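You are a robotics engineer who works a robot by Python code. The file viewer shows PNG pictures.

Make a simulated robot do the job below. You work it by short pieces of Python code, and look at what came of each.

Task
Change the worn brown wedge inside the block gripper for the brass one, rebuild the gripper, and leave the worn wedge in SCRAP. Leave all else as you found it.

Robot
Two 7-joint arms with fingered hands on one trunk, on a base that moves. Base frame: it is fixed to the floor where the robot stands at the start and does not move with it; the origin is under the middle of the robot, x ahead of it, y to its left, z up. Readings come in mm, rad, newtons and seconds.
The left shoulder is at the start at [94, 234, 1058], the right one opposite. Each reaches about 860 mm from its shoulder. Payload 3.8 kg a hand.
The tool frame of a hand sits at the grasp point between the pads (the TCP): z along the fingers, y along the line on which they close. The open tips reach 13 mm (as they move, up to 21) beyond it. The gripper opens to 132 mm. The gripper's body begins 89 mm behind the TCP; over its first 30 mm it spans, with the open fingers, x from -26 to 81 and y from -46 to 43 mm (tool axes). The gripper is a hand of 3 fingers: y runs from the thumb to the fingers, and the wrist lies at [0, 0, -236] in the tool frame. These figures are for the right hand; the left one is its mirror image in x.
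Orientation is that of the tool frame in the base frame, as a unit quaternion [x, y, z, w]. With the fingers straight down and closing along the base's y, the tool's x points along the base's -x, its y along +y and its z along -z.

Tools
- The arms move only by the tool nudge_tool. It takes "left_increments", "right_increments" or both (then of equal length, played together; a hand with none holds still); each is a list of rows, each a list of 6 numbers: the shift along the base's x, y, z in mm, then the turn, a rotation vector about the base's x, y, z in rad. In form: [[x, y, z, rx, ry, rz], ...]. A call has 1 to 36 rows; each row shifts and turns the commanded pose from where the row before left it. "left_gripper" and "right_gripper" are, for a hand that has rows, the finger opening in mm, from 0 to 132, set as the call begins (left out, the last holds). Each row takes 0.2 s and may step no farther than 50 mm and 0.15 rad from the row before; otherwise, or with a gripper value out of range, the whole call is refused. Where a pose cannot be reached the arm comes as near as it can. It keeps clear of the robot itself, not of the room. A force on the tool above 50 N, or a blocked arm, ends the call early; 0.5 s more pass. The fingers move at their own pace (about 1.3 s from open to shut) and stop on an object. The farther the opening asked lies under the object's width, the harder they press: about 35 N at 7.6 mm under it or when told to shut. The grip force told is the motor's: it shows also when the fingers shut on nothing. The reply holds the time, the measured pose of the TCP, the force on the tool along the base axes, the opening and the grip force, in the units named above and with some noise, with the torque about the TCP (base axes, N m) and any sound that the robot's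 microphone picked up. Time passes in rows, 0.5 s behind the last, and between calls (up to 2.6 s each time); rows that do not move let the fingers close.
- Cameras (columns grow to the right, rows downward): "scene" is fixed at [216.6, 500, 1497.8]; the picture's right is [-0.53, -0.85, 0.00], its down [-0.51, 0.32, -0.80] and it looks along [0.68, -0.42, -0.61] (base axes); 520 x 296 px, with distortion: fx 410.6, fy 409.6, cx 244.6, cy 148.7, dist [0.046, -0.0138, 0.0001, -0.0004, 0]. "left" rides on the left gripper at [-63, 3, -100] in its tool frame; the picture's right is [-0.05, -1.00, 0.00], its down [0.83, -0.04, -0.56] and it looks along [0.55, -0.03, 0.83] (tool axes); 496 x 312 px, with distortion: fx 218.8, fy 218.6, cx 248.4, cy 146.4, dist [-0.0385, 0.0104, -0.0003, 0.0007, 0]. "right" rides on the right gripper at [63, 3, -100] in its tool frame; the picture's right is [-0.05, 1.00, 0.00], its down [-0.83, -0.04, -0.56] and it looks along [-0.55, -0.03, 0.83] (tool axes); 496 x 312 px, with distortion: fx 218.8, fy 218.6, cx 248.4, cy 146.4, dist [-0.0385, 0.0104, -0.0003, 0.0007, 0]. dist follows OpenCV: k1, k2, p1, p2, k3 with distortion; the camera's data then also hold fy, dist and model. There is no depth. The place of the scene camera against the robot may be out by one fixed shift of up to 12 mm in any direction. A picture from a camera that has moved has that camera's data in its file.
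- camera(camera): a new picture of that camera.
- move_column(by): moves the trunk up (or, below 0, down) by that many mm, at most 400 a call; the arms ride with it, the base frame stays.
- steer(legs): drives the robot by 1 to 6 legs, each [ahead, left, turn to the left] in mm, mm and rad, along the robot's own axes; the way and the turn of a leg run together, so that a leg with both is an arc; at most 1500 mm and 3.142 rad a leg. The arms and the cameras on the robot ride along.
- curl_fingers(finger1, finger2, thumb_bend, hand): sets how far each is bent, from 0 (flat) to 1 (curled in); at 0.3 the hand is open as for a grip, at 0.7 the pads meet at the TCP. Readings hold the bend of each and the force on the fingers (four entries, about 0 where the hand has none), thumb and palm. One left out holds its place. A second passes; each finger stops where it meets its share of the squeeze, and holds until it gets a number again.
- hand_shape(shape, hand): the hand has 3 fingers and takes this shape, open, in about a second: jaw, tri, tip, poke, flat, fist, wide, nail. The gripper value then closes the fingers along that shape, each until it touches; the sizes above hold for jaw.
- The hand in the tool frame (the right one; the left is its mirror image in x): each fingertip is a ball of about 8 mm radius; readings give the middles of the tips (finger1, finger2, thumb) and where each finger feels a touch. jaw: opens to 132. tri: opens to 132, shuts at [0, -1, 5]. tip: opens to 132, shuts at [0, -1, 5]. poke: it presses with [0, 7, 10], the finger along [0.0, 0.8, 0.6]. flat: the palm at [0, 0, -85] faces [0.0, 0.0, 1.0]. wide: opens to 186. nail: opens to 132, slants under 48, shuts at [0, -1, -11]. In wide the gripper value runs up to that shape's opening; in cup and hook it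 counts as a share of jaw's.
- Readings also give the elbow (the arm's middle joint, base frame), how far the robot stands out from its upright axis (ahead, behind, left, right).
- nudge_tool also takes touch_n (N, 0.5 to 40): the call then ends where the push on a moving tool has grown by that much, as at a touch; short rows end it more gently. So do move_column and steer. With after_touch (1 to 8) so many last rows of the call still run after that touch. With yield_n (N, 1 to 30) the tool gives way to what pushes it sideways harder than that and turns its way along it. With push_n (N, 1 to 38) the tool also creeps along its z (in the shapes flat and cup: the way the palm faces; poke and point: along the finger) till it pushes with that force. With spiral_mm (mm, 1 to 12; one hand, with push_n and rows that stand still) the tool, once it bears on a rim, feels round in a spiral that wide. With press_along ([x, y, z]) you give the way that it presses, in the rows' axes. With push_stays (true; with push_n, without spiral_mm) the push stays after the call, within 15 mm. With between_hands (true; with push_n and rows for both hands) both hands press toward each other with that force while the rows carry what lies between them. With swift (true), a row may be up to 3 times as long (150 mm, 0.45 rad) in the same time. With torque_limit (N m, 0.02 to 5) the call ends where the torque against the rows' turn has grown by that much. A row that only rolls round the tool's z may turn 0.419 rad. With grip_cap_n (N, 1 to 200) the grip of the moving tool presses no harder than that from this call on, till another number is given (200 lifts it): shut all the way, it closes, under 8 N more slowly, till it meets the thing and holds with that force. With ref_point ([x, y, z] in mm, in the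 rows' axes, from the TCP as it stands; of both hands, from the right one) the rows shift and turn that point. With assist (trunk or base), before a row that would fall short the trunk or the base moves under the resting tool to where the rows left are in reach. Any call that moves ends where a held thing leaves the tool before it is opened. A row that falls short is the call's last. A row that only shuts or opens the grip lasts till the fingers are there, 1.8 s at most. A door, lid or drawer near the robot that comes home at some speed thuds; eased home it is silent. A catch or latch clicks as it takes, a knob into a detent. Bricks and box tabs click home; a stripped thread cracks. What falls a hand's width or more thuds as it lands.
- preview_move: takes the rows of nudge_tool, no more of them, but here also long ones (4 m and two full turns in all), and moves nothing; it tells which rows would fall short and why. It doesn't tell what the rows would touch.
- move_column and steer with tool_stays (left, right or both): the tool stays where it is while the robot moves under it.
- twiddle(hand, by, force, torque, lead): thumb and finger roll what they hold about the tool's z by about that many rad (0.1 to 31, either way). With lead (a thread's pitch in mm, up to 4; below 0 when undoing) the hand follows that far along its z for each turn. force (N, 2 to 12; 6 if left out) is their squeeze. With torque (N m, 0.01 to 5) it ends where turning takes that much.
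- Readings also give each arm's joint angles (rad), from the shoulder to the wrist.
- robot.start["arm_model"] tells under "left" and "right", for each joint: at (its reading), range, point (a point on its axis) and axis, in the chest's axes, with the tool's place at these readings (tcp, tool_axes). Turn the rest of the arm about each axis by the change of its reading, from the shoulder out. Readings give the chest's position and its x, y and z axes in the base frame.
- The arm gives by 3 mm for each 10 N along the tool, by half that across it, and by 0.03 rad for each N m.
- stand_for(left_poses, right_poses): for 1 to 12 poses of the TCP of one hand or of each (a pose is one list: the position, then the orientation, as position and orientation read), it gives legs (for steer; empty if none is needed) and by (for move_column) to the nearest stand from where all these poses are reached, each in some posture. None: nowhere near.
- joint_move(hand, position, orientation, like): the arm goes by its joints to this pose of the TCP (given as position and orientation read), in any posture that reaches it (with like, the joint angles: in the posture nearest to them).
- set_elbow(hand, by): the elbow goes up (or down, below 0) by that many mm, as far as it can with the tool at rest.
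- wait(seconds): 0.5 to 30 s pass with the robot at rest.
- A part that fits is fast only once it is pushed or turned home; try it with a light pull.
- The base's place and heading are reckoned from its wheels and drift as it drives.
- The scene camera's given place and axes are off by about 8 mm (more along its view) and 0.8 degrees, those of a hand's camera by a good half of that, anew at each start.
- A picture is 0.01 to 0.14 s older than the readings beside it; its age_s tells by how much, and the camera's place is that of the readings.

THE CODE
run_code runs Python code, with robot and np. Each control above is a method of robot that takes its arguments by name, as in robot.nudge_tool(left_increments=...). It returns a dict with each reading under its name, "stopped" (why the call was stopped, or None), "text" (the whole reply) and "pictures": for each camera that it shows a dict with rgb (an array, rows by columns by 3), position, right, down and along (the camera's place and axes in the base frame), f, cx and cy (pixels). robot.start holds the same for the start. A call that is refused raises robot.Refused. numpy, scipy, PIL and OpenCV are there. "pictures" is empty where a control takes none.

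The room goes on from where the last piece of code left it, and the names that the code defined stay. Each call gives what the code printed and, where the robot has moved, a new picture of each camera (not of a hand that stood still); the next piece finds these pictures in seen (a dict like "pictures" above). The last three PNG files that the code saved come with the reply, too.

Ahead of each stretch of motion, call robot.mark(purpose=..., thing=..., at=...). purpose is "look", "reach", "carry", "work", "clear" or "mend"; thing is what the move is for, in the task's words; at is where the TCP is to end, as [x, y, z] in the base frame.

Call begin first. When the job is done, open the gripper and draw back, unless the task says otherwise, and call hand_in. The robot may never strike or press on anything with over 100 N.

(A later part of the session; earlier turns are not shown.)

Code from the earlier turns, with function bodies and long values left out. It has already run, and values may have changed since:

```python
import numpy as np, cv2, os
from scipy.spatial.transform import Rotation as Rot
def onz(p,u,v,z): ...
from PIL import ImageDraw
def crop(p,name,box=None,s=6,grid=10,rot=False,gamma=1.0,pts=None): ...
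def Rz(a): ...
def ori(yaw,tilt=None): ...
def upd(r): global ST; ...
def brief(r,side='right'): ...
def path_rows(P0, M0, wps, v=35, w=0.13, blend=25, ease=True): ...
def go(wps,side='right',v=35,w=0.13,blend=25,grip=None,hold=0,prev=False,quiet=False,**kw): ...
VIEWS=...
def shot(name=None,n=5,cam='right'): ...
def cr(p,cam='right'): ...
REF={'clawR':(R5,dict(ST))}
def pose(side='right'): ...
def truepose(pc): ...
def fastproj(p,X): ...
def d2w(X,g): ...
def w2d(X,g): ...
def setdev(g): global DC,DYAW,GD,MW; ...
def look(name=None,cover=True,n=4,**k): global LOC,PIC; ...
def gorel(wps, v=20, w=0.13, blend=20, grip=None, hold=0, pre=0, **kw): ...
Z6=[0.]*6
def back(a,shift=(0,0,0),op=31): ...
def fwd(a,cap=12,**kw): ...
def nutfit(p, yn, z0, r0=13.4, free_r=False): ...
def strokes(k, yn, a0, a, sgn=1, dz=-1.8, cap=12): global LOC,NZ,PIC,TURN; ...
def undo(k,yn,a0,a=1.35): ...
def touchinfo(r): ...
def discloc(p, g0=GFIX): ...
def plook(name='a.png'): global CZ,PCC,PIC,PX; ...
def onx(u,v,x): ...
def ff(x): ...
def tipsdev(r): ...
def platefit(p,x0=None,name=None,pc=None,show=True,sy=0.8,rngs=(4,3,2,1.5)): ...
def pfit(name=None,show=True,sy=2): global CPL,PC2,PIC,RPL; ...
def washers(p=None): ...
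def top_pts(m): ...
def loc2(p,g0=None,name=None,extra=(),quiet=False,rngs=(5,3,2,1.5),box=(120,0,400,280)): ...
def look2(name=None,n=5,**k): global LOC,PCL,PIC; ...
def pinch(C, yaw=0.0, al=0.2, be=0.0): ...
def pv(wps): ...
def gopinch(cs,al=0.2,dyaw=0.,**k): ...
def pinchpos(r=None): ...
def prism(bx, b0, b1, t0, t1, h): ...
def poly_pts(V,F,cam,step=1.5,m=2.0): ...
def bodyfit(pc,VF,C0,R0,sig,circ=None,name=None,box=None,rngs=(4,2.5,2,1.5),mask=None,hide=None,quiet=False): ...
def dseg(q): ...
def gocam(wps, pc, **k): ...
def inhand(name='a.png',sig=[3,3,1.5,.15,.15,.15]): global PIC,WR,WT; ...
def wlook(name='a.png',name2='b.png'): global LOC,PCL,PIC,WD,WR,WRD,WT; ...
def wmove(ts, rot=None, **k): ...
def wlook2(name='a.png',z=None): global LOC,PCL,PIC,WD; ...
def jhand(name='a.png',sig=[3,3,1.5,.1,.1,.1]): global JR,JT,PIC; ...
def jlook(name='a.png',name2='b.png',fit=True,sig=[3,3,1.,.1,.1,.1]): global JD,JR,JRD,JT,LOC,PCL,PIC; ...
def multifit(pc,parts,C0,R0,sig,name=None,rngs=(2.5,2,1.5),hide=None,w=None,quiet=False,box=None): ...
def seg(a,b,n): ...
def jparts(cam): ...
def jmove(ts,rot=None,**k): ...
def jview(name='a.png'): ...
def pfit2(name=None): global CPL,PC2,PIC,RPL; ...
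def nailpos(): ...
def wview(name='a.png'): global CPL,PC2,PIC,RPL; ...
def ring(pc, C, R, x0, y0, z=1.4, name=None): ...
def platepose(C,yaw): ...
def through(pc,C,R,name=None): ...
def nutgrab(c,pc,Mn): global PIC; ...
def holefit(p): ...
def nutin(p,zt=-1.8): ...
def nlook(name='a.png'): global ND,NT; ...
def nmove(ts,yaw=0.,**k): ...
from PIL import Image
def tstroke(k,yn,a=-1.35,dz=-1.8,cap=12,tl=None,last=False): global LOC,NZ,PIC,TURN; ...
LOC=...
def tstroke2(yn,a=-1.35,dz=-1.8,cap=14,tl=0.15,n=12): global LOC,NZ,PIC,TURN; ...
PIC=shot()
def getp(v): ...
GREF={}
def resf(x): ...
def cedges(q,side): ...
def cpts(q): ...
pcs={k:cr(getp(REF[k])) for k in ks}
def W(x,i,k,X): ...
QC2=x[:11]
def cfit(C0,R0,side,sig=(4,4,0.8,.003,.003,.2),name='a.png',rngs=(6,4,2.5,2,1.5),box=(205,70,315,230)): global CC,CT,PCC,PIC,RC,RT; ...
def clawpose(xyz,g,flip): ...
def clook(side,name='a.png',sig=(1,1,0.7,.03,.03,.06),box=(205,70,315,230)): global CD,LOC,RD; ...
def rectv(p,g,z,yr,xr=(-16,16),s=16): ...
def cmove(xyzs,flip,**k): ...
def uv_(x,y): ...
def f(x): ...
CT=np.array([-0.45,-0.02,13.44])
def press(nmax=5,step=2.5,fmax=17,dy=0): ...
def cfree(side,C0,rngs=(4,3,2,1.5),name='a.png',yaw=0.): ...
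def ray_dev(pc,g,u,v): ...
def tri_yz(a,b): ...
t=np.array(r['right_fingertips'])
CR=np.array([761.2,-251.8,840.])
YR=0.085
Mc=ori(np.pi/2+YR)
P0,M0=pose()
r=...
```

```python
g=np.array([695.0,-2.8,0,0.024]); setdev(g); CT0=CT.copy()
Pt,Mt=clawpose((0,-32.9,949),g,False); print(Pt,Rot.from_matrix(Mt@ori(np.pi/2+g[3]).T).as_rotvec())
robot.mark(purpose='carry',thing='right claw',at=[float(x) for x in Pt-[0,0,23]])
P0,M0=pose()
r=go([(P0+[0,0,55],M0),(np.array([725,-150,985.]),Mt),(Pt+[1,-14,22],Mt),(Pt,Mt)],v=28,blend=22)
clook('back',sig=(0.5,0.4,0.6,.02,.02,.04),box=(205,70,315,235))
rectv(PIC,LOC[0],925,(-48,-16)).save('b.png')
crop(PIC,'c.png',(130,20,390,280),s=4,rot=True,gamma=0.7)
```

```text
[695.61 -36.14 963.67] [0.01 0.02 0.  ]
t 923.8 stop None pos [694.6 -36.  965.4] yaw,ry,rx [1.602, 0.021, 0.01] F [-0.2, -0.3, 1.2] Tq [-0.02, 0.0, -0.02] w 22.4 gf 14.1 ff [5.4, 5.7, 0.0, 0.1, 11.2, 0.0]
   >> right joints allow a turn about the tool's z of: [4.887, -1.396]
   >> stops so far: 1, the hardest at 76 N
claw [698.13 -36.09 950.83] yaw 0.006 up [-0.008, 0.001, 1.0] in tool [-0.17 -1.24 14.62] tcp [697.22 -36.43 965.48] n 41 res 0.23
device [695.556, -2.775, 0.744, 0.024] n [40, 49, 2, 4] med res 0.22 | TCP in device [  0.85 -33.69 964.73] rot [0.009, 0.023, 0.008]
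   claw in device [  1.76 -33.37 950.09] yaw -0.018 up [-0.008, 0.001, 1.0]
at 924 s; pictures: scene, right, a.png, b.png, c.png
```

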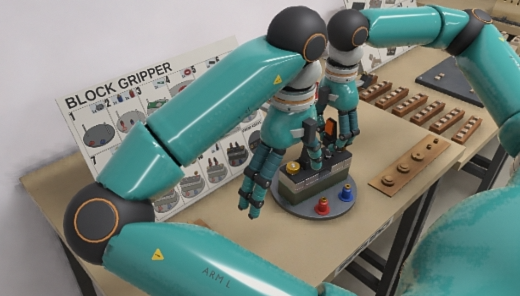

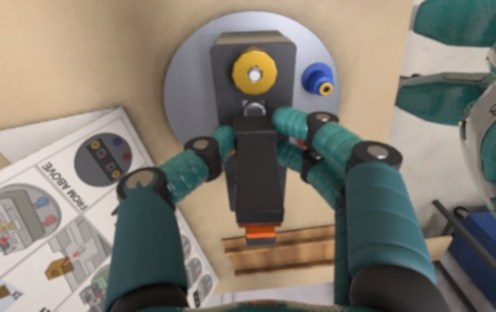

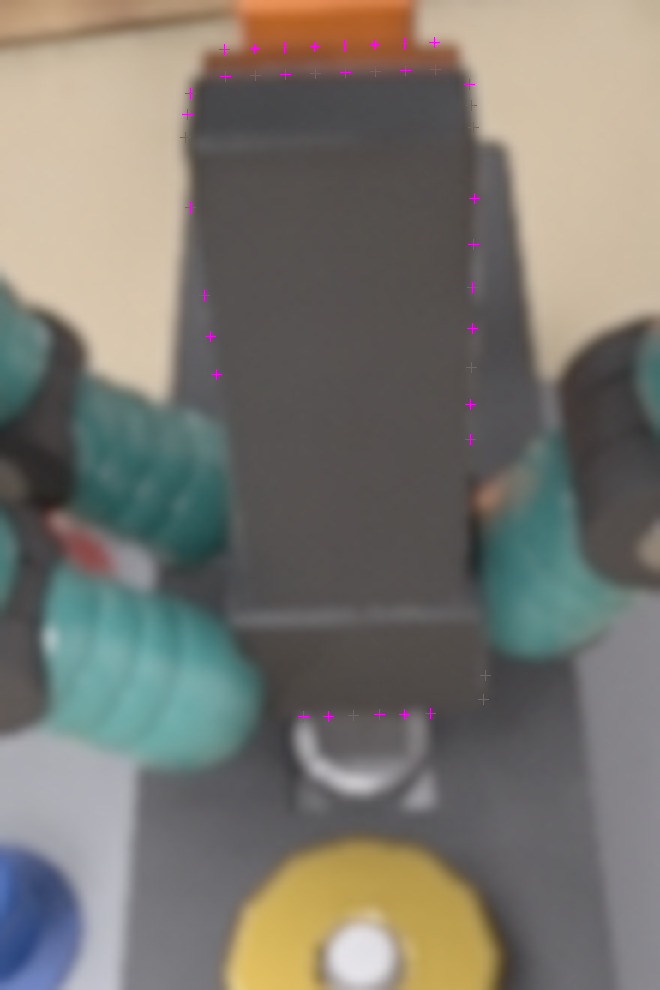

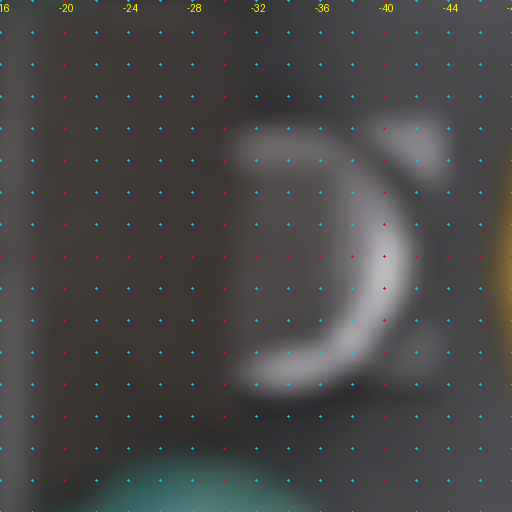

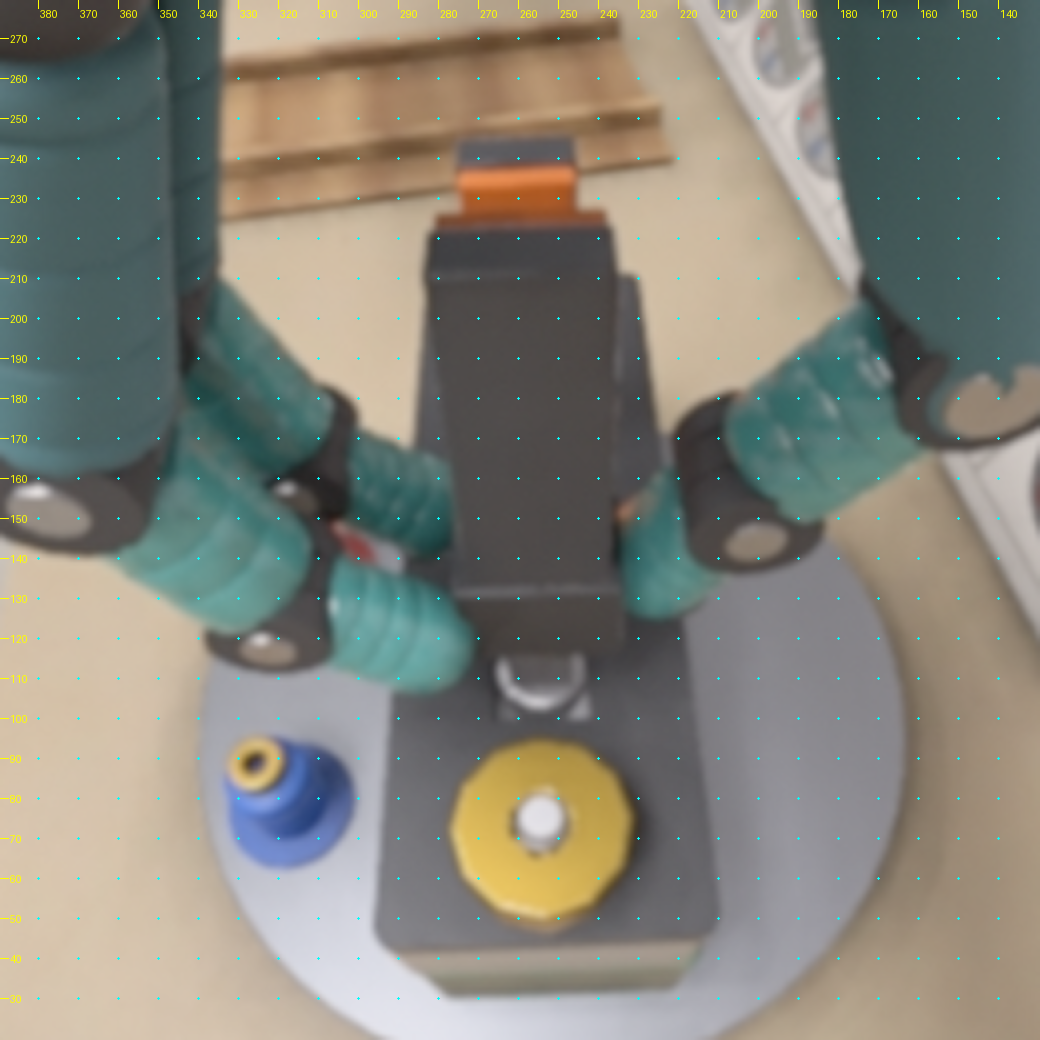

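```python
CT=(CT+CT0)/2
r=cmove([(-0.2,-33.5,942)],False,v=4,touch_n=3)
ct=CT.copy(); clook('back',sig=(0.3,0.3,0.5,.02,.02,.04),box=(205,70,315,235)); CT=ct
g,P,M=LOC; print('by grip',w2d(P+M@CT,g))
```

```text
t 924.9 stop None pos [693.7 -35.  954.8] yaw,ry,rx [1.616, 0.021, 0.009] F [0.6, -0.8, -0.7] Tq [0.02, 0.01, 0.0] w 22.4 gf 13.8 ff [5.5, 5.8, 0.1, 0.0, 11.2, 0.1]
   >> right joints allow a turn about the tool's z of: [4.887, -1.396]
   >> stops so far: 1, the hardest at 76 N
claw [695.97 -36.19 939.59] yaw 0.022 up [-0.005, 0.008, 1.0] in tool [-0.17 -0.92 14.88] tcp [695.37 -36.53 954.49] n 42 res 0.24
device [695.3, -3.343, -0.321, 0.023] n [38, 51, 2, 4] med res 0.29 | TCP in device [ -0.71 -33.18 954.81] rot [0.009, 0.021, 0.022]
   claw in device [ -0.1  -32.85 939.92] yaw -0.001 up [-0.005, 0.008, 1.0]
by grip [ -0.17 -32.78 940.16]
at 925 s; pictures: scene, right, a.png
```

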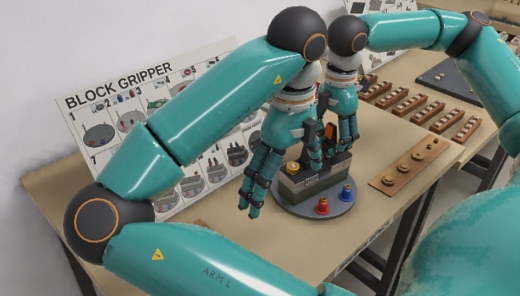

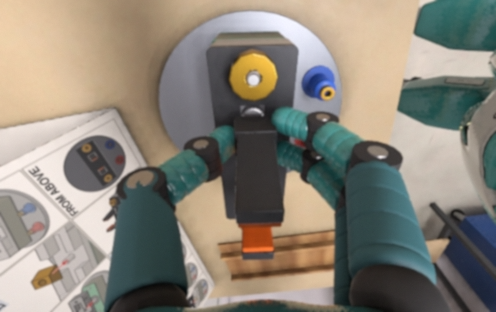

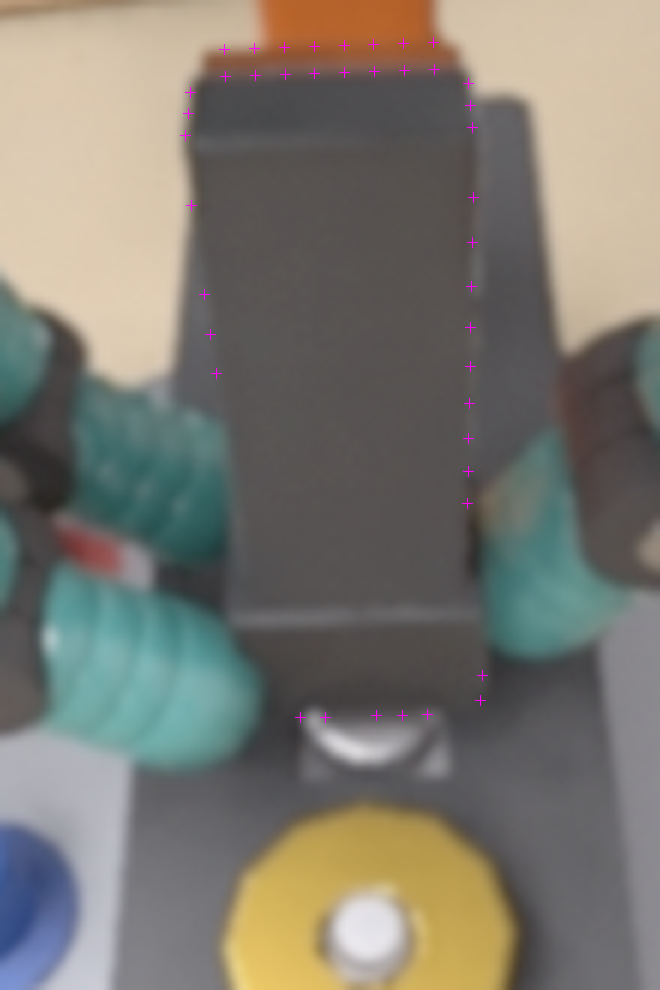

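```python
rows=[[0,-0.4,-1.5,0,0,0]]+[[0,0,-2,0,0,0]]*4+[[0,0.9,-1.0,0,0,0]]*3
r=upd(robot.nudge_tool(right_increments=rows,touch_n=2.5)); brief(r); print(r['right_fingertips'])
clook('back',sig=(0.5,0.4,0.5,.02,.02,.04),box=(205,70,315,235))
```

```text
t 927.0 stop None pos [693.2 -33.7 942.6] yaw,ry,rx [1.616, 0.021, 0.009] F [0.0, -0.8, 0.0] Tq [0.0, 0.0, -0.01] w 22.4 gf 14.0 ff [5.6, 5.7, 0.1, 0.0, 11.4, 0.0]
   >> right joints allow a turn about the tool's z of: [4.887, -1.396]
   >> stops so far: 1, the hardest at 76 N
[[12.7, 17.5, 4.6], [-11.7, 17.3, 4.5], [0.2, -18.7, 3.0]]
claw [695.9  -32.94 927.69] yaw 0.032 up [-0.015, 0.01, 1.0] in tool [-0.14 -1.6  14.7 ] tcp [694.64 -33.29 942.42] n 39 res 0.27
device [694.572, -1.984, -0.533, 0.021] n [39, 50, 3, 4] med res 0.26 | TCP in device [ -0.59 -31.3  942.95] rot [0.01, 0.022, 0.023]
   claw in device [  0.68 -30.98 928.22] yaw 0.011 up [-0.015, 0.01, 1.0]
at 927 s; pictures: scene, right, a.png
```

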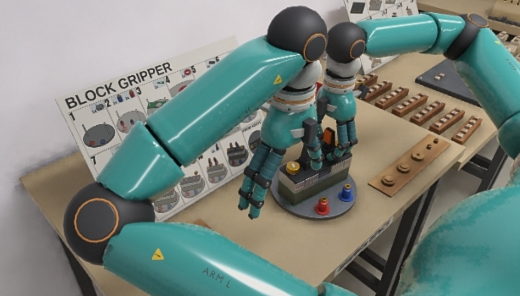

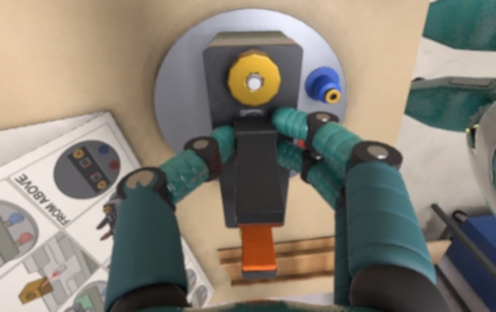

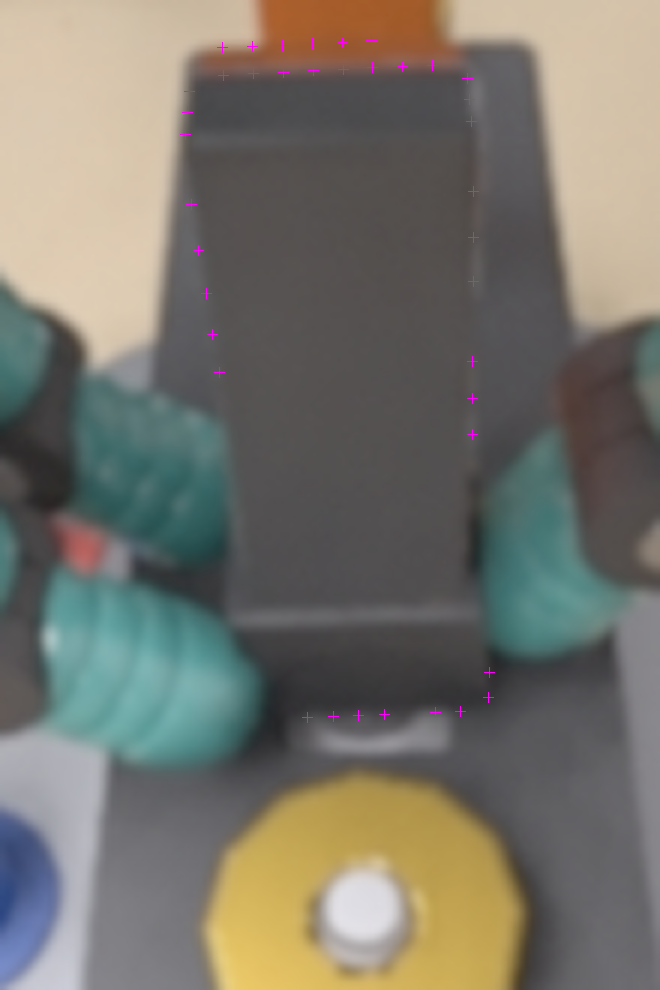

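```python
r=upd(robot.nudge_tool(right_increments=[[0,0.3,-0.8,0,0,0]]*2,touch_n=2.5)); brief(r)
look(None)
robot.mark(purpose='reach',thing='right claw',at=[667,-32,1004])
r=gorel([((0,-30.5,1000),0.01),((-3,-30.3,1013),0.0),((-28.5,-28.5,1013),0.0)],v=18,blend=6,grip=42,pre=2)
look(None); g,P,M=LOC; print('thumb in device',w2d(P+M@np.array(r['right_fingertips'][2]),g))
cfit(d2w(np.array([0,-30.5,925.7]),g),Rz(g[3]),'back',sig=(2,3,0.3,.02,.02,.05),rngs=(4,3,2,1.5),box=(180,60,260,160)); print(w2d(CC,g))
crop(PIC,'b.png',(130,0,390,260),s=4,rot=True,gamma=0.7)
```

```text
t 927.6 stop None pos [693.9 -32.2 942. ] yaw,ry,rx [1.616, 0.021, 0.009] F [0.0, -1.0, 0.4] Tq [-0.04, -0.01, -0.01] w 22.4 gf 14.2 ff [5.7, 6.0, 0.0, 0.1, 11.3, 0.0]
   >> right joints allow a turn about the tool's z of: [4.887, -1.396]
   >> stops so far: 1, the hardest at 76 N
device [694.847, -2.113, 0.569, 0.022] n [39, 51, 3, 4] med res 0.26 | TCP in device [ -0.21 -30.78 941.91] rot [0.011, 0.022, 0.022]
t 930.7 stop None pos [ 665.5  -30.2 1012.6] yaw,ry,rx [1.599, 0.006, 0.003] F [-0.4, 0.0, -0.8] Tq [0.01, 0.0, 0.0] w 42.9 gf 0.1 ff [0.0, 0.0, 0.1, 0.1, 0.1, 0.0]
   >> right joints allow a turn about the tool's z of: [4.887, -1.396]
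   >> stops so far: 1, the hardest at 76 N
device [695.671, -2.008, -0.239, 0.02] n [63, 64, 3, 3] med res 0.13 | TCP in device [ -27.77  -28.12 1013.79] rot [0.003, 0.007, 0.005]
thumb in device [   2.3   -28.45 1009.28]
claw [696.85 -32.26 926.04] yaw -0.039 up [-0.014, -0.026, 1.0] in tool [  2.53 -28.92  87.31] tcp [ 668.48  -30.69 1013.55] n 36 res 0.28
[  0.56 -30.27 926.28]
at 931 s; pictures: scene, right, a.png, b.png
```

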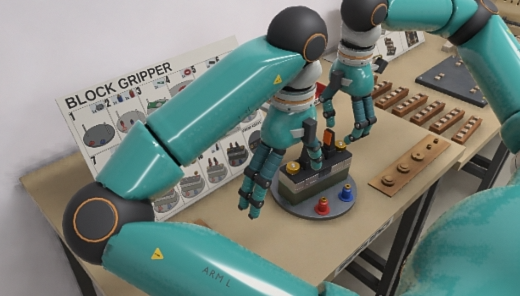

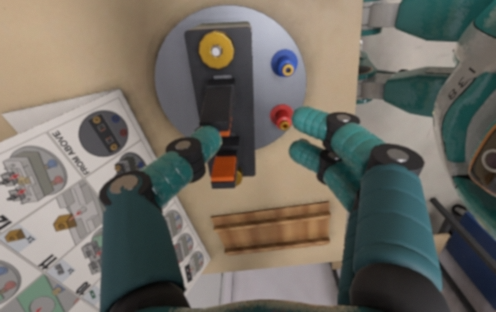

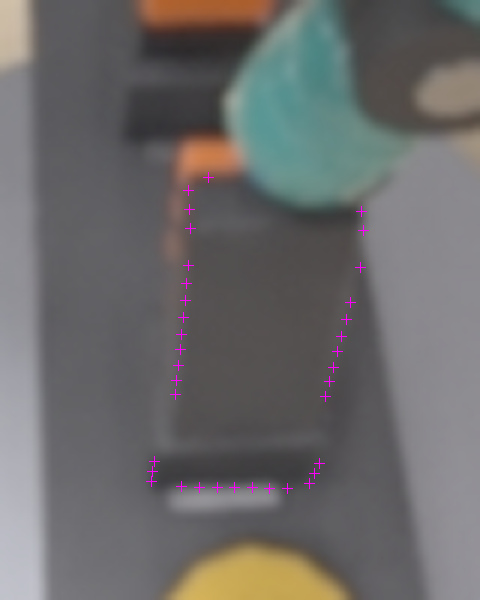

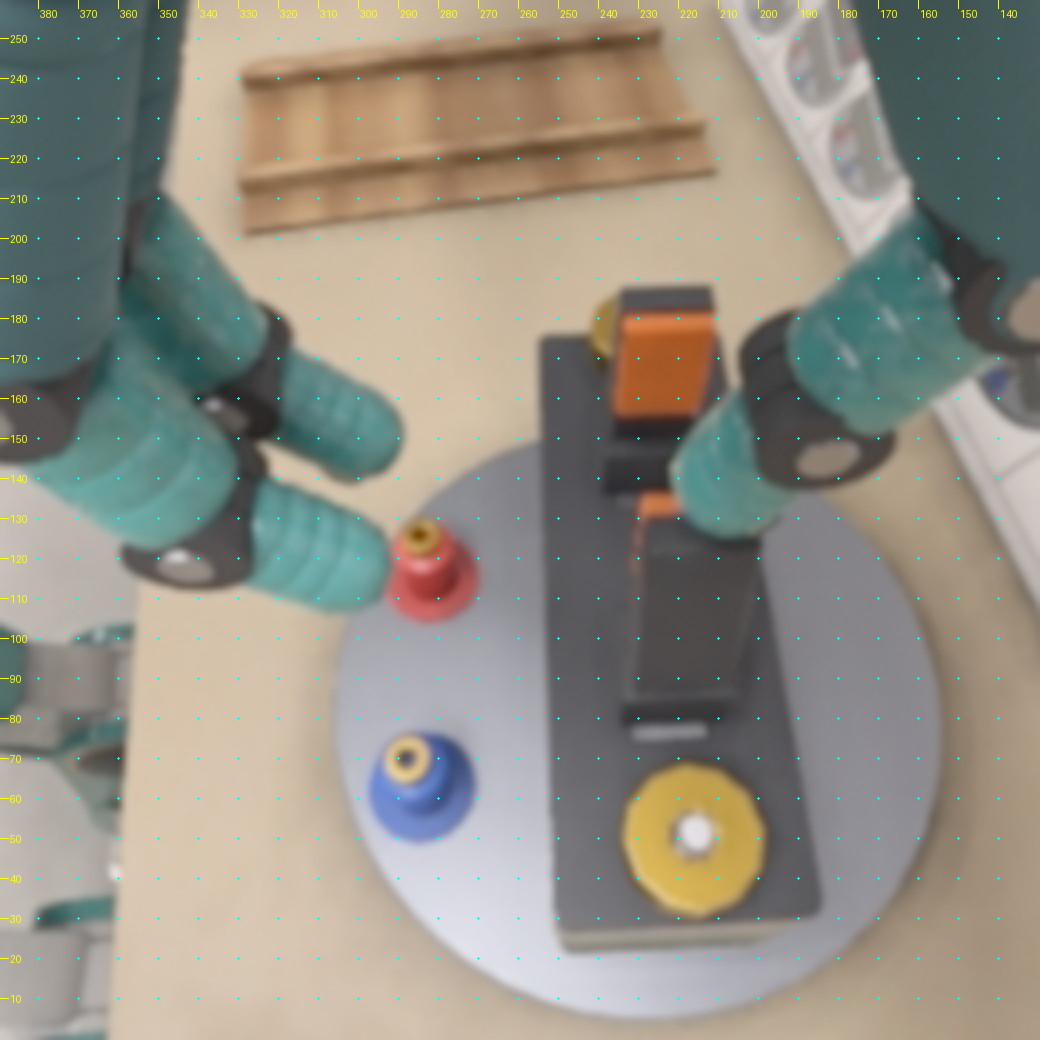

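```python
pc=cr(PIC); g=LOC[0]
a=w2d(onz(pc,222,122.0,989.),g); b=w2d(onz(pc,224,130.5,989.),g); print(a,b)
ty=0.5*(a[1]+b[1])-0.8; th=w2d(LOC[1]+LOC[2]@np.array(r['right_fingertips'][2]),g); dy=float(np.clip(ty-th[1],-2,2)); print(ty,dy)
robot.mark(purpose='work',thing='right claw',at=[664,-30,1002])
r=upd(robot.nudge_tool(right_increments=[[-2.0,dy,-4,0,0,0]]+[[0,0,-2,0,0,0]]*10+[[0,0,5,0,0,0]]*3,touch_n=10,after_touch=3)); brief(r); print(r['right_fingertips'])
look(None); crop(PIC,'b.png',(130,0,390,260),s=4,rot=True,gamma=0.7)
```

```text
[ -5.71 -28.91 989.24] [ -6.41 -22.18 989.24]
-26.348261028586823 2.0
t 933.5 stop None pos [ 663.2  -29.  1017.4] yaw,ry,rx [1.596, 0.003, -0.0] F [0.3, 0.5, -0.6] Tq [0.0, 0.0, 0.05] w 43.3 gf 0.0 ff [0.0, 0.0, 0.1, 0.0, 0.0, 0.0]
   >> right joints allow a turn about the tool's z of: [4.712, -1.396]
   >> a touch in row 7; it went on from row 12
   >> heard: snap
   >> stops so far: 1, the hardest at 76 N
[[12.2, 29.4, 4.7], [-11.5, 29.5, 4.7], [-0.6, -31.4, 4.5]]
device [695.259, -2.327, -0.548, 0.018] n [64, 23, 3, 3] med res 0.17 | TCP in device [ -31.67  -27.15 1019.12] rot [-0.002, 0.004, 0.006]
at 934 s; pictures: scene, right, b.png
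```

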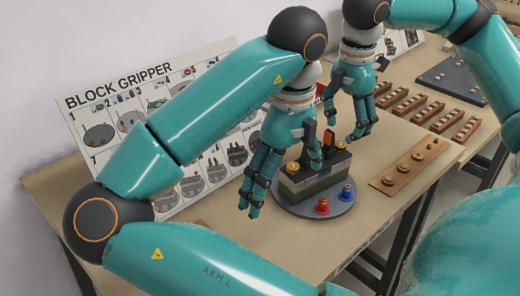

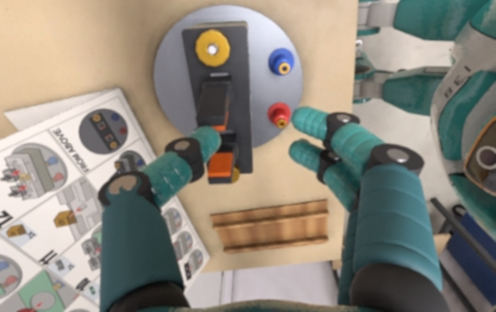

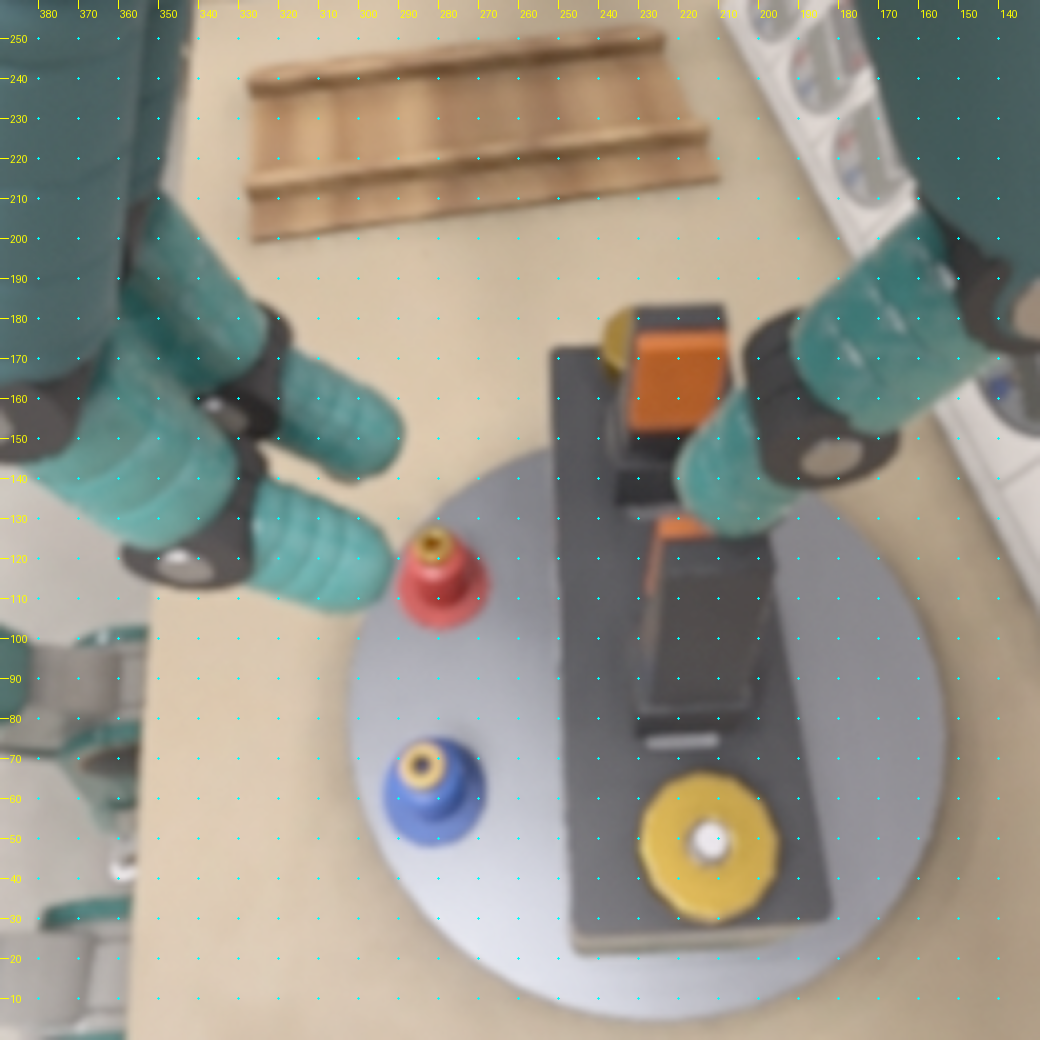

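```python
robot.mark(purpose='reach',thing='right claw',at=[695,-33,940])
r=gorel([((-0.5,-30.4,1014),0.01),((-0.5,-30.4,940.8),0.01)],v=18,blend=8)
c_=cfree('back',(0,-30.3,925.0))
gg=GREF['clawR'][0]
C_,R_=multifit(pcs['clawR'],lambda cam:cedges(QC2,'back'),d2w(np.array([0,-30.5,925.]),gg),Rz(gg[3]),(2,3,2,.05,.05,.05),rngs=(4,3,2,1.5),quiet=True); print('ref',w2d(C_,gg),np.arctan2(R_[1,0],R_[0,0])-gg[3],R_[:,2])
```

```text
t 935.4 stop None pos [695.3 -31.  939.2] yaw,ry,rx [1.596, 0.004, 0.001] F [0.1, -0.5, 0.3] Tq [0.01, 0.02, 0.01] w 43.3 gf 0.0 ff [0.0, 0.0, 0.0, 0.1, 0.0, 0.1]
   >> right joints allow a turn about the tool's z of: [4.712, -1.396]
   >> stops so far: 1, the hardest at 76 N
device [693.902, -2.744, 0.607, 0.023] n [43, 56, 2, 4] med res 0.24 | TCP in device [  0.92 -30.11 939.34] rot [-0.001, 0.004, 0.001]
claw [694.52 -33.34 925.34] yaw 0.021 up [-0.006, 0.011, 1.0] in tool [ 0.48  0.95 14.61] tcp [695.51 -32.83 939.95] n 51 res 0.30
   claw in device [ -0.09 -30.6  924.73] yaw rel -0.002
ref [  0.77 -30.51 924.38] 0.004748857219495958 [-0.01  0.01  1.  ]
at 935 s; pictures: scene, right, a.png
```

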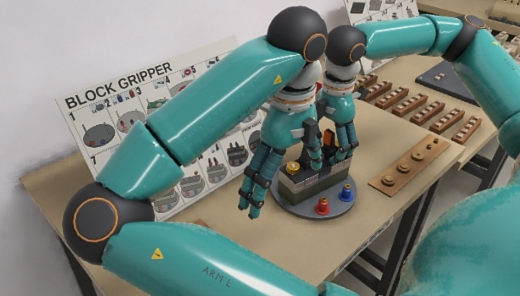

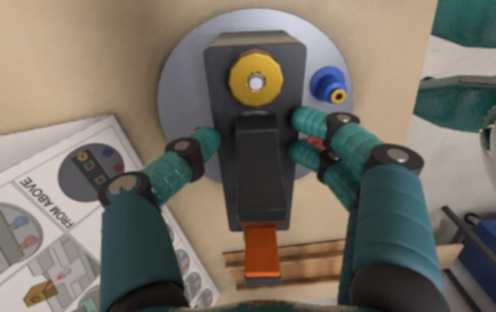

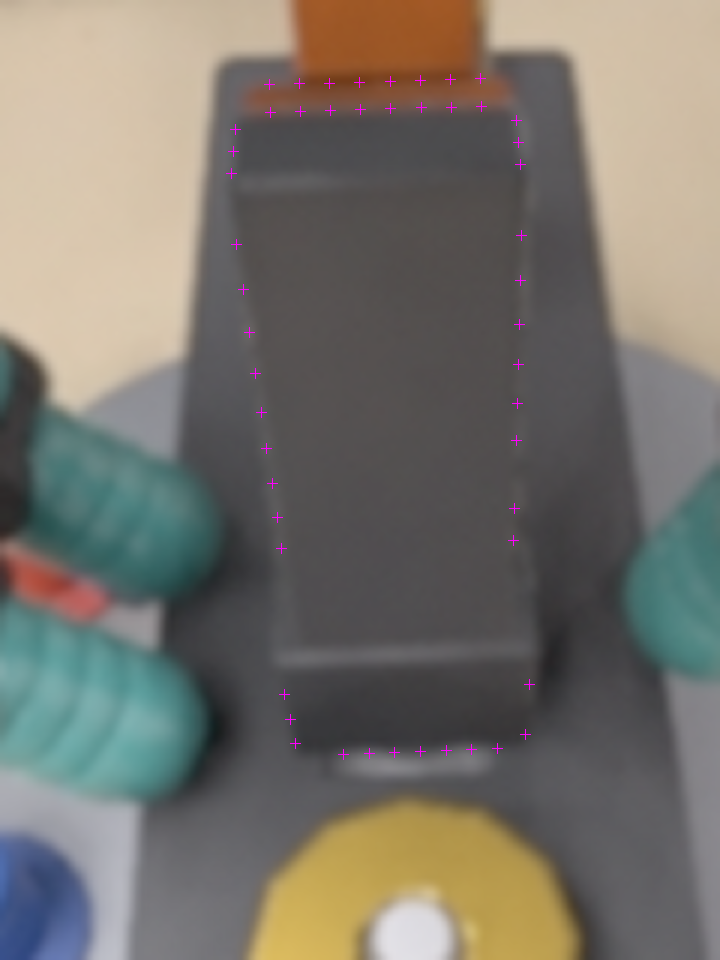

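```python
robot.mark(purpose='work',thing='right claw',at=[695,-31,941])
r=upd(robot.nudge_tool(right_increments=[[-0.6,-0.3,0,0,0,0]]+[Z6]*6,right_gripper=0,grip_cap_n=9)); brief(r); print(r['right_fingertips'],r.get('right_mean force'))
t=np.array(r['right_fingertips'])
if abs(t[0,1]-t[1,1])<2.5 and min(r['right_finger forces'][:2])>1.5:
    r=upd(robot.nudge_tool(right_increments=[[0,0,0.8,0,0,0]]*6,touch_n=2.5)); brief(r); print(r['right_fingertips'])
c_=cfree('back',(0,-30.5,925.2))
```

```text
t 938.2 stop None pos [694.5 -31.7 939.4] yaw,ry,rx [1.596, 0.004, -0.001] F [-1.5, -0.8, 0.7] Tq [0.03, -0.01, -0.02] w 21.8 gf 9.0 ff [3.6, 4.7, 0.0, 0.0, 6.8, 0.0]
   >> right joints allow a turn about the tool's z of: [4.712, -1.396]
   >> stops so far: 1, the hardest at 76 N
[[12.4, 17.8, 4.6], [-12.0, 17.8, 5.0], [0.0, -19.6, 2.4]] [-1.36, 0.05, 0.03]
t 939.5 stop stopped in row 4 (right hand): the force on the tool changed by as much as was asked; the commanded pose now lies on the row's line, as far along as the tool got pos [693.9 -32.3 939.5] yaw,ry,rx [1.596, 0.001, 0.001] F [-0.4, 0.1, -0.7] Tq [0.01, 0.03, 0.01] w 21.8 gf 9.5 ff [3.3, 4.2, 0.1, 0.0, 6.9, 0.0]
   >> right joints allow a turn about the tool's z of: [4.712, -1.396]
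   >> stops so far: 1, the hardest at 76 N
   >> stopped in row 4 (right hand): the force on the tool changed by as much as was asked; the commanded pose now lies on the row's line, as far along as the tool got
[[12.4, 17.8, 4.6], [-12.0, 17.8, 5.0], [-0.5, -19.2, 4.5]]
device [695.845, -2.915, -0.566, 0.023] n [41, 51, 2, 4] med res 0.29 | TCP in device [ -0.27 -30.92 939.81] rot [-0.001, 0.002, 0.002]
claw [697.23 -33.42 924.26] yaw 0.013 up [-0.013, 0.011, 1.0] in tool [-0.4  -0.99 14.98] tcp [696.29 -33.84 939.24] n 42 res 0.28
   claw in device [  0.69 -30.53 924.83] yaw rel -0.010
at 940 s; pictures: scene, right, a.png
```

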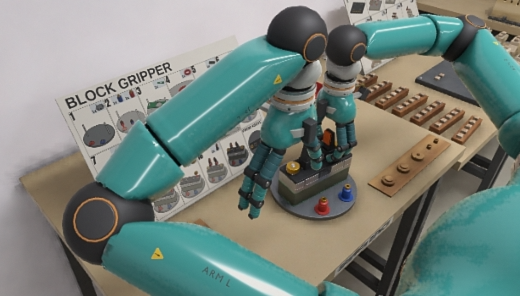

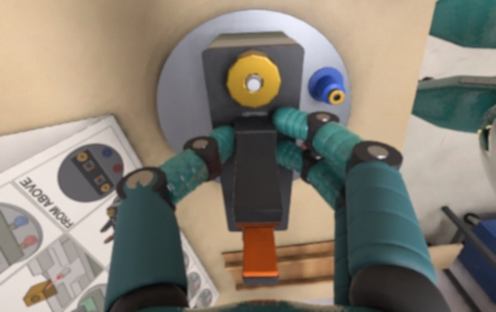

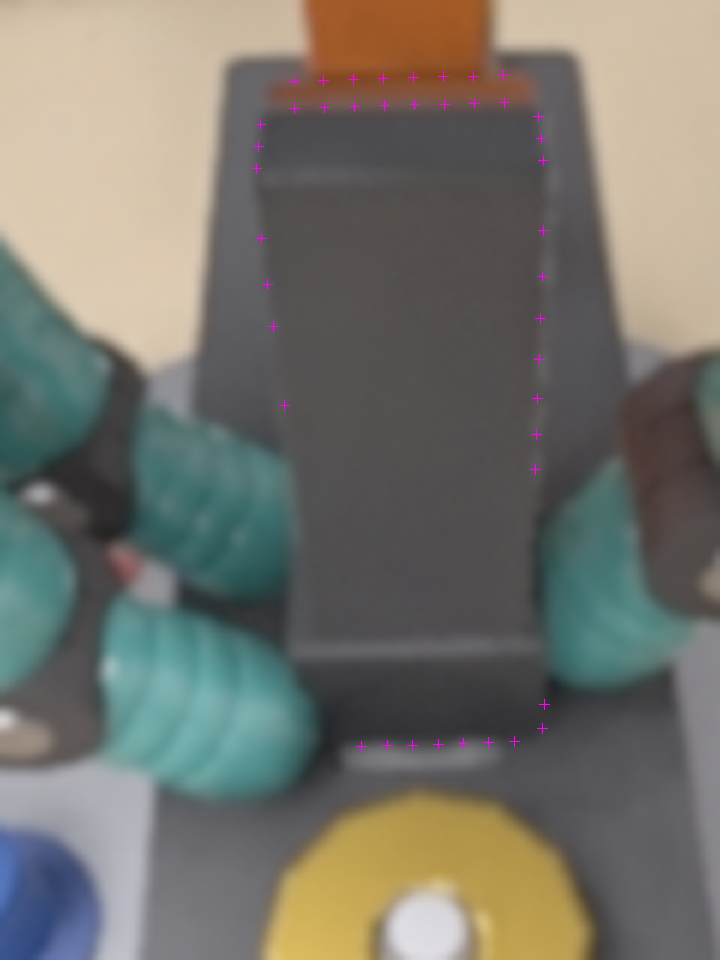

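```python
robot.mark(purpose='clear',thing='block gripper',at=[640,-185,1060])
P0,M0=pose()
r=go([(P0+[0,0,45],M0),(P0+[0,-35,85],M0),(np.array([640,-185,1060.]),M0)],v=32,blend=25,grip=80) if False else None
rows=[Z6]+path_rows(P0,M0,[(P0+[0,0,45],M0),(P0+[0,-35,85],M0),(np.array([640,-185,1060.]),M0)],32,0.13,25)
r=upd(robot.nudge_tool(right_increments=rows,right_gripper=132)); brief(r)
PIC=shot(n=8); Image.fromarray(PIC['rgb']).resize((1488,936),Image.LANCZOS).save('a.png')
s=shot(cam='scene',n=8); Image.fromarray(s['rgb']).resize((1560,888),Image.LANCZOS).save('b.png')
s0=robot.start['pictures']['scene']; Image.fromarray(VIEWS['S'][0]['rgb']).resize((1560,888),Image.LANCZOS).save('c.png')
```

```text
t 943.6 stop None pos [ 637.8 -184.2 1059.5] yaw,ry,rx [1.596, 0.001, 0.001] F [0.0, -0.1, -0.3] Tq [0.01, 0.0, -0.01] w 131.2 gf 0.0 ff [0.0, 0.1, 0.1, 0.0, 0.1, 0.0]
   >> right joints allow a turn about the tool's z of: [4.887, -1.222]
   >> stops so far: 1, the hardest at 76 N
at 944 s; pictures: scene, right, a.png, b.png, c.png
```

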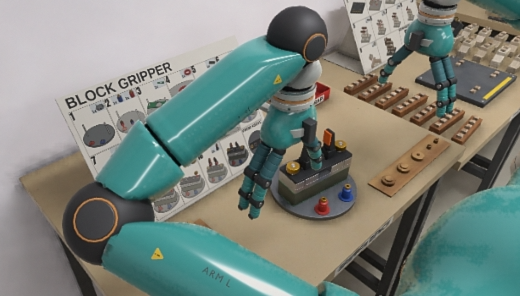

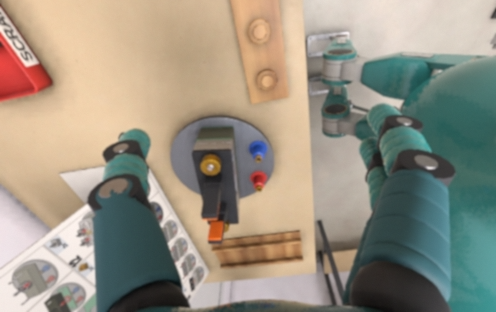

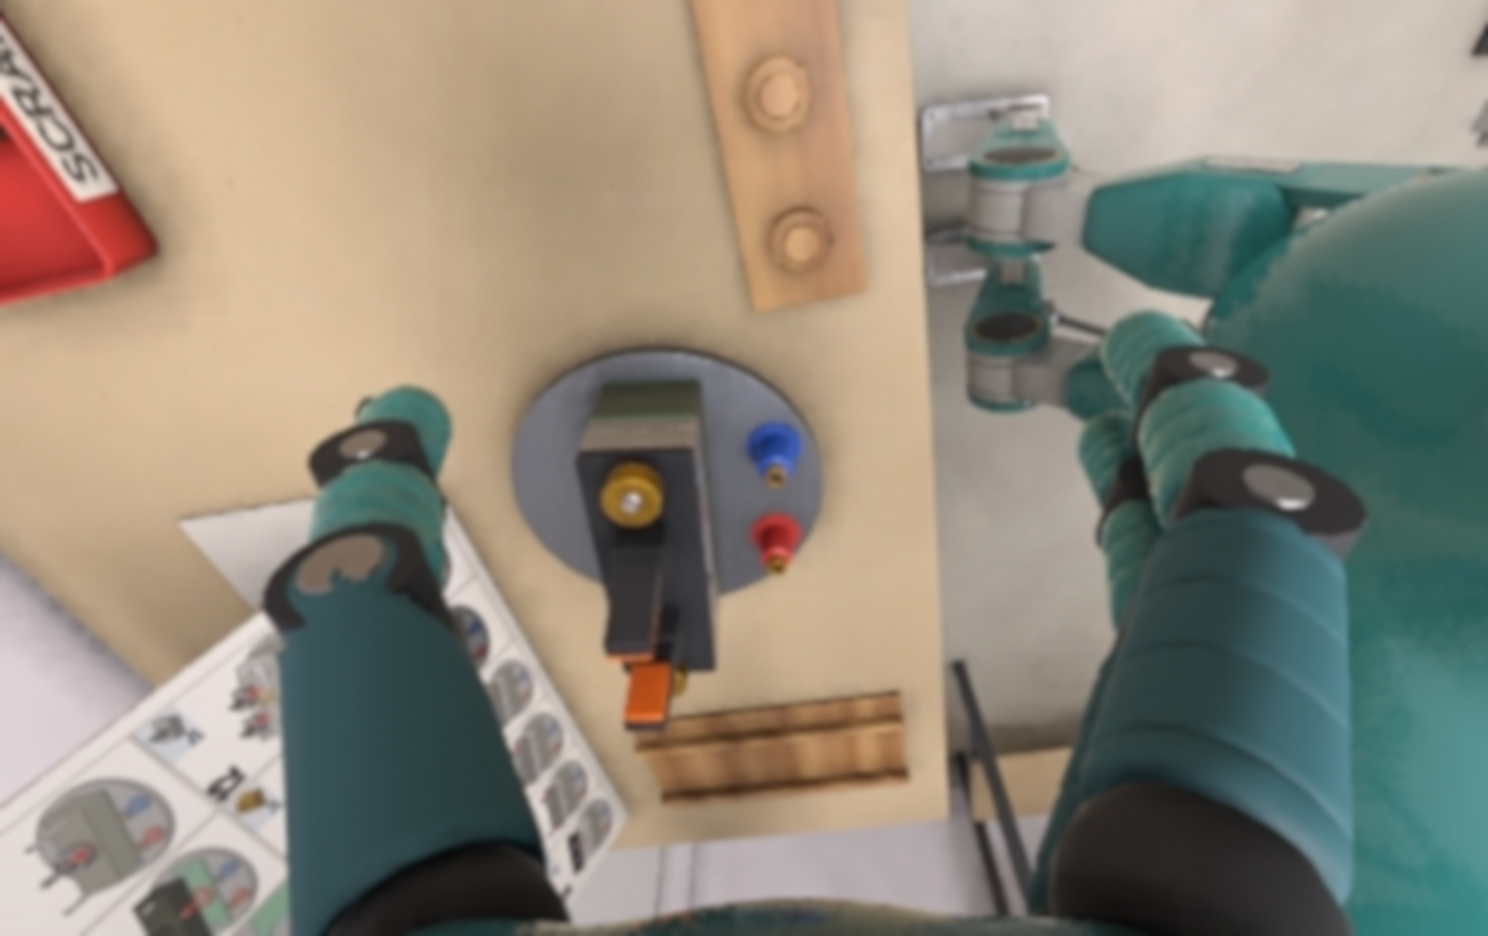

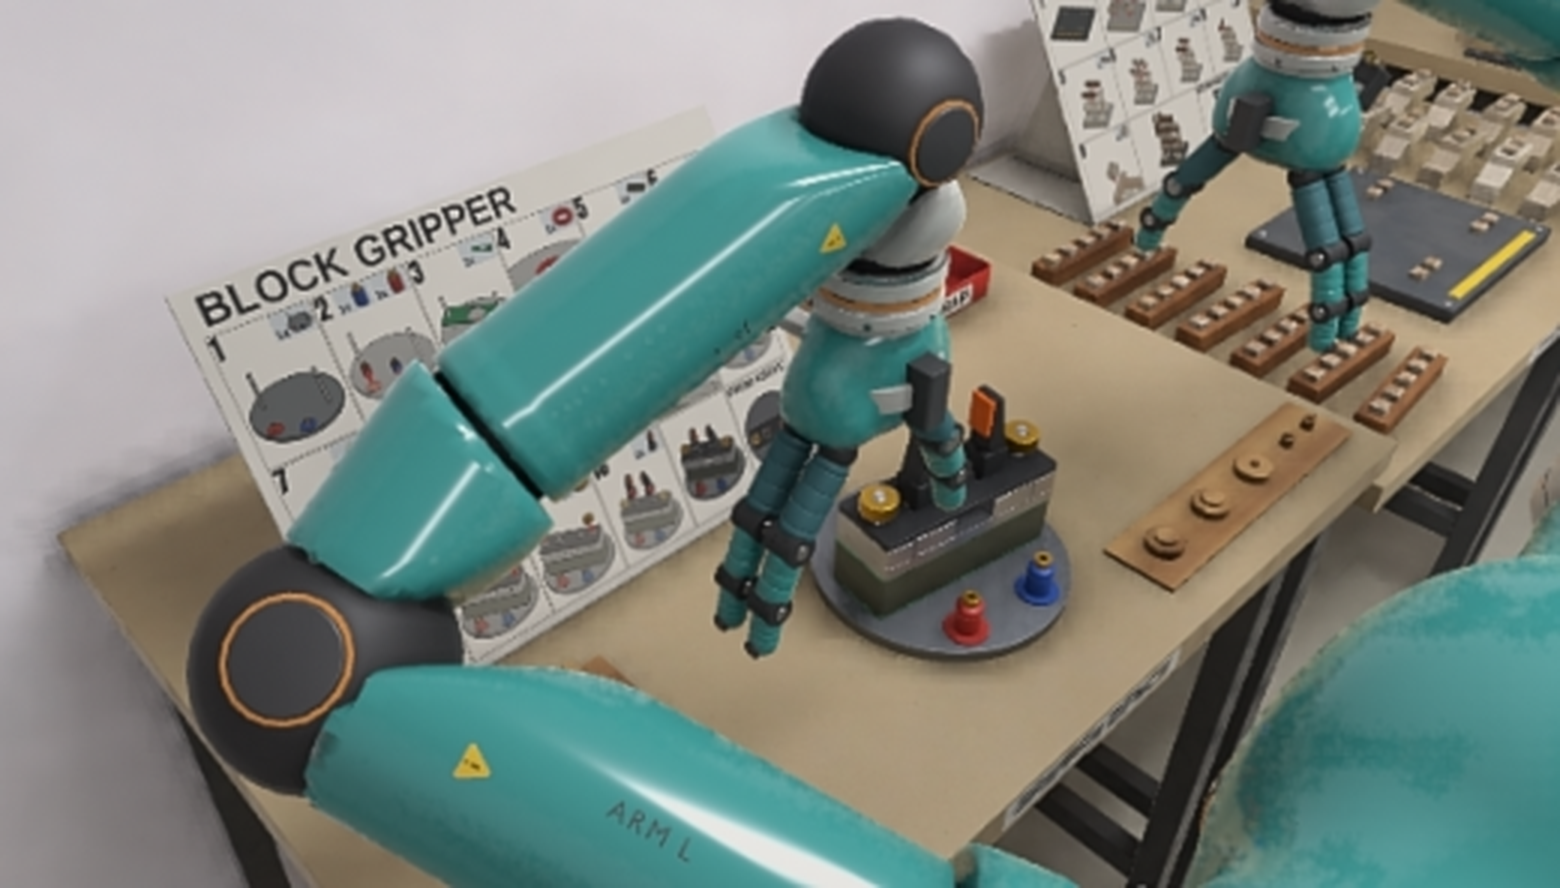

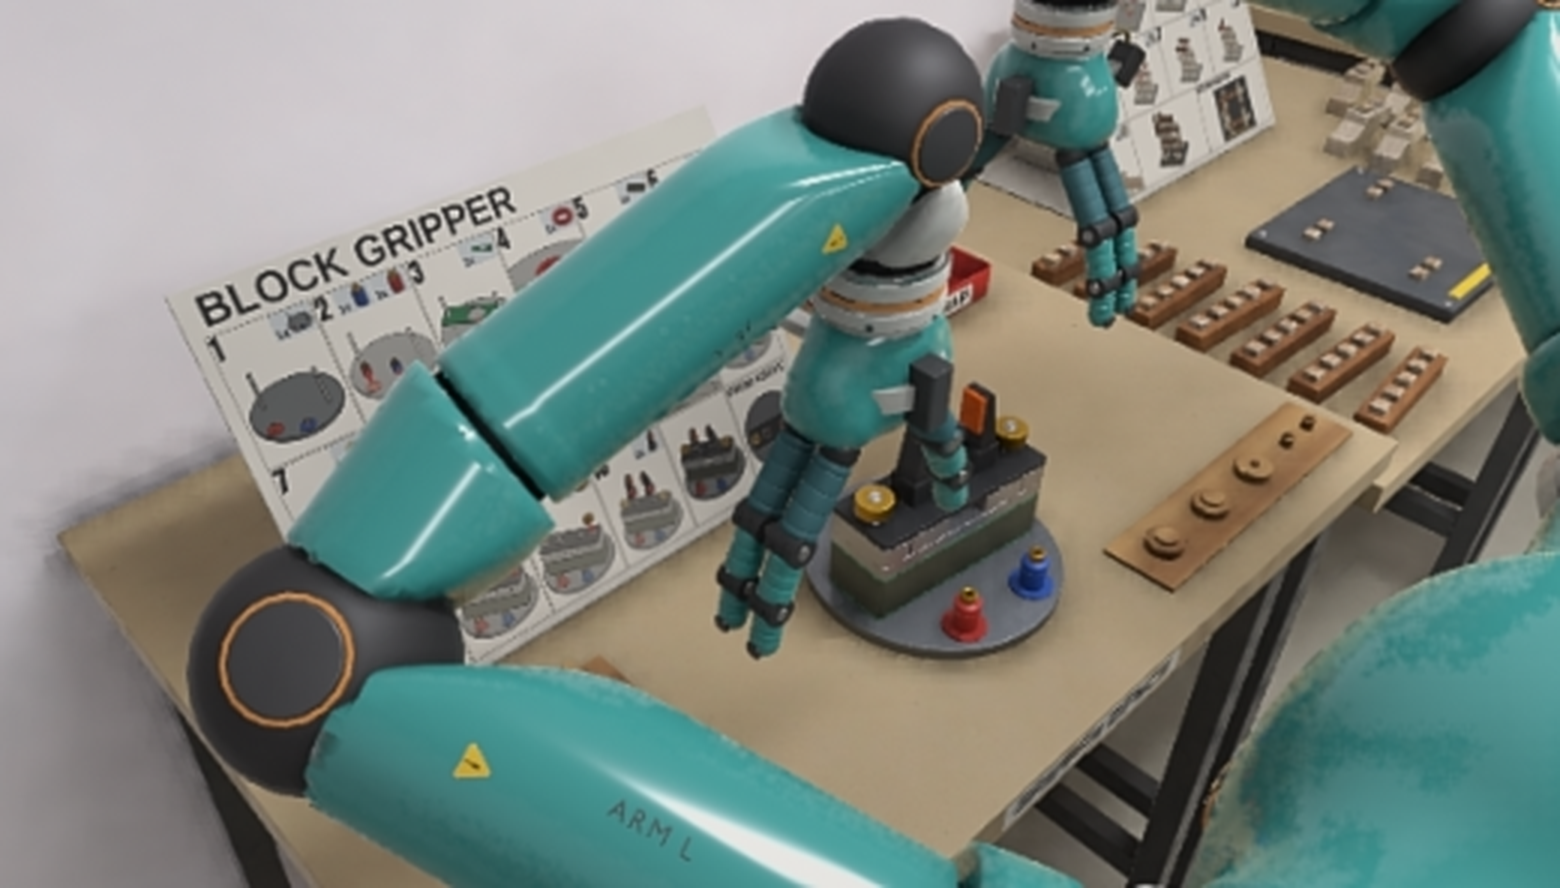

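```python
look(None,n=8); g=LOC[0]
crop(PIC,'a.png',(160,105,290,255),s=7,rot=True,gamma=0.7,grid=0)
pc=cr(PIC)
im=Image.open('a.png').convert('RGB'); d=ImageDraw.Draw(im); W_,H_=im.size
for y,fl in((30.8,np.pi),(-30.5,0)):
    D=cpts(QC2); X=np.array([D[k] for k in ['tb-','tb+','pt+','pt-','pb+','pb-']])@Rz(fl+g[3]).T+d2w(np.array([0,y,925.]),g)
    for u,v in fastproj(pc,X):
        x_,y_=W_-(u-160+.5)*7,H_-(v-105+.5)*7; d.ellipse([x_-3,y_-3,x_+3,y_+3],outline=(0,255,0))
im.save('a.png')
p=getp(REF['scrap']); Image.fromarray(p['rgb']).resize((992,624),Image.LANCZOS).save('b.png')
crop(PIC,'c.png',(0,0,70,110),s=8,gamma=0.8,grid=0)
print(robot.camera(camera='right')['text'][-300:])
```

```text
device [696.508, -0.84, -0.497, 0.019] n [44, 35, 2, 14] med res 0.10 | TCP in device [ -60.27 -181.47 1060.27] rot [0.001, 0.003, 0.007]
taken
at 944 s; pictures: a.png, b.png, c.png
```

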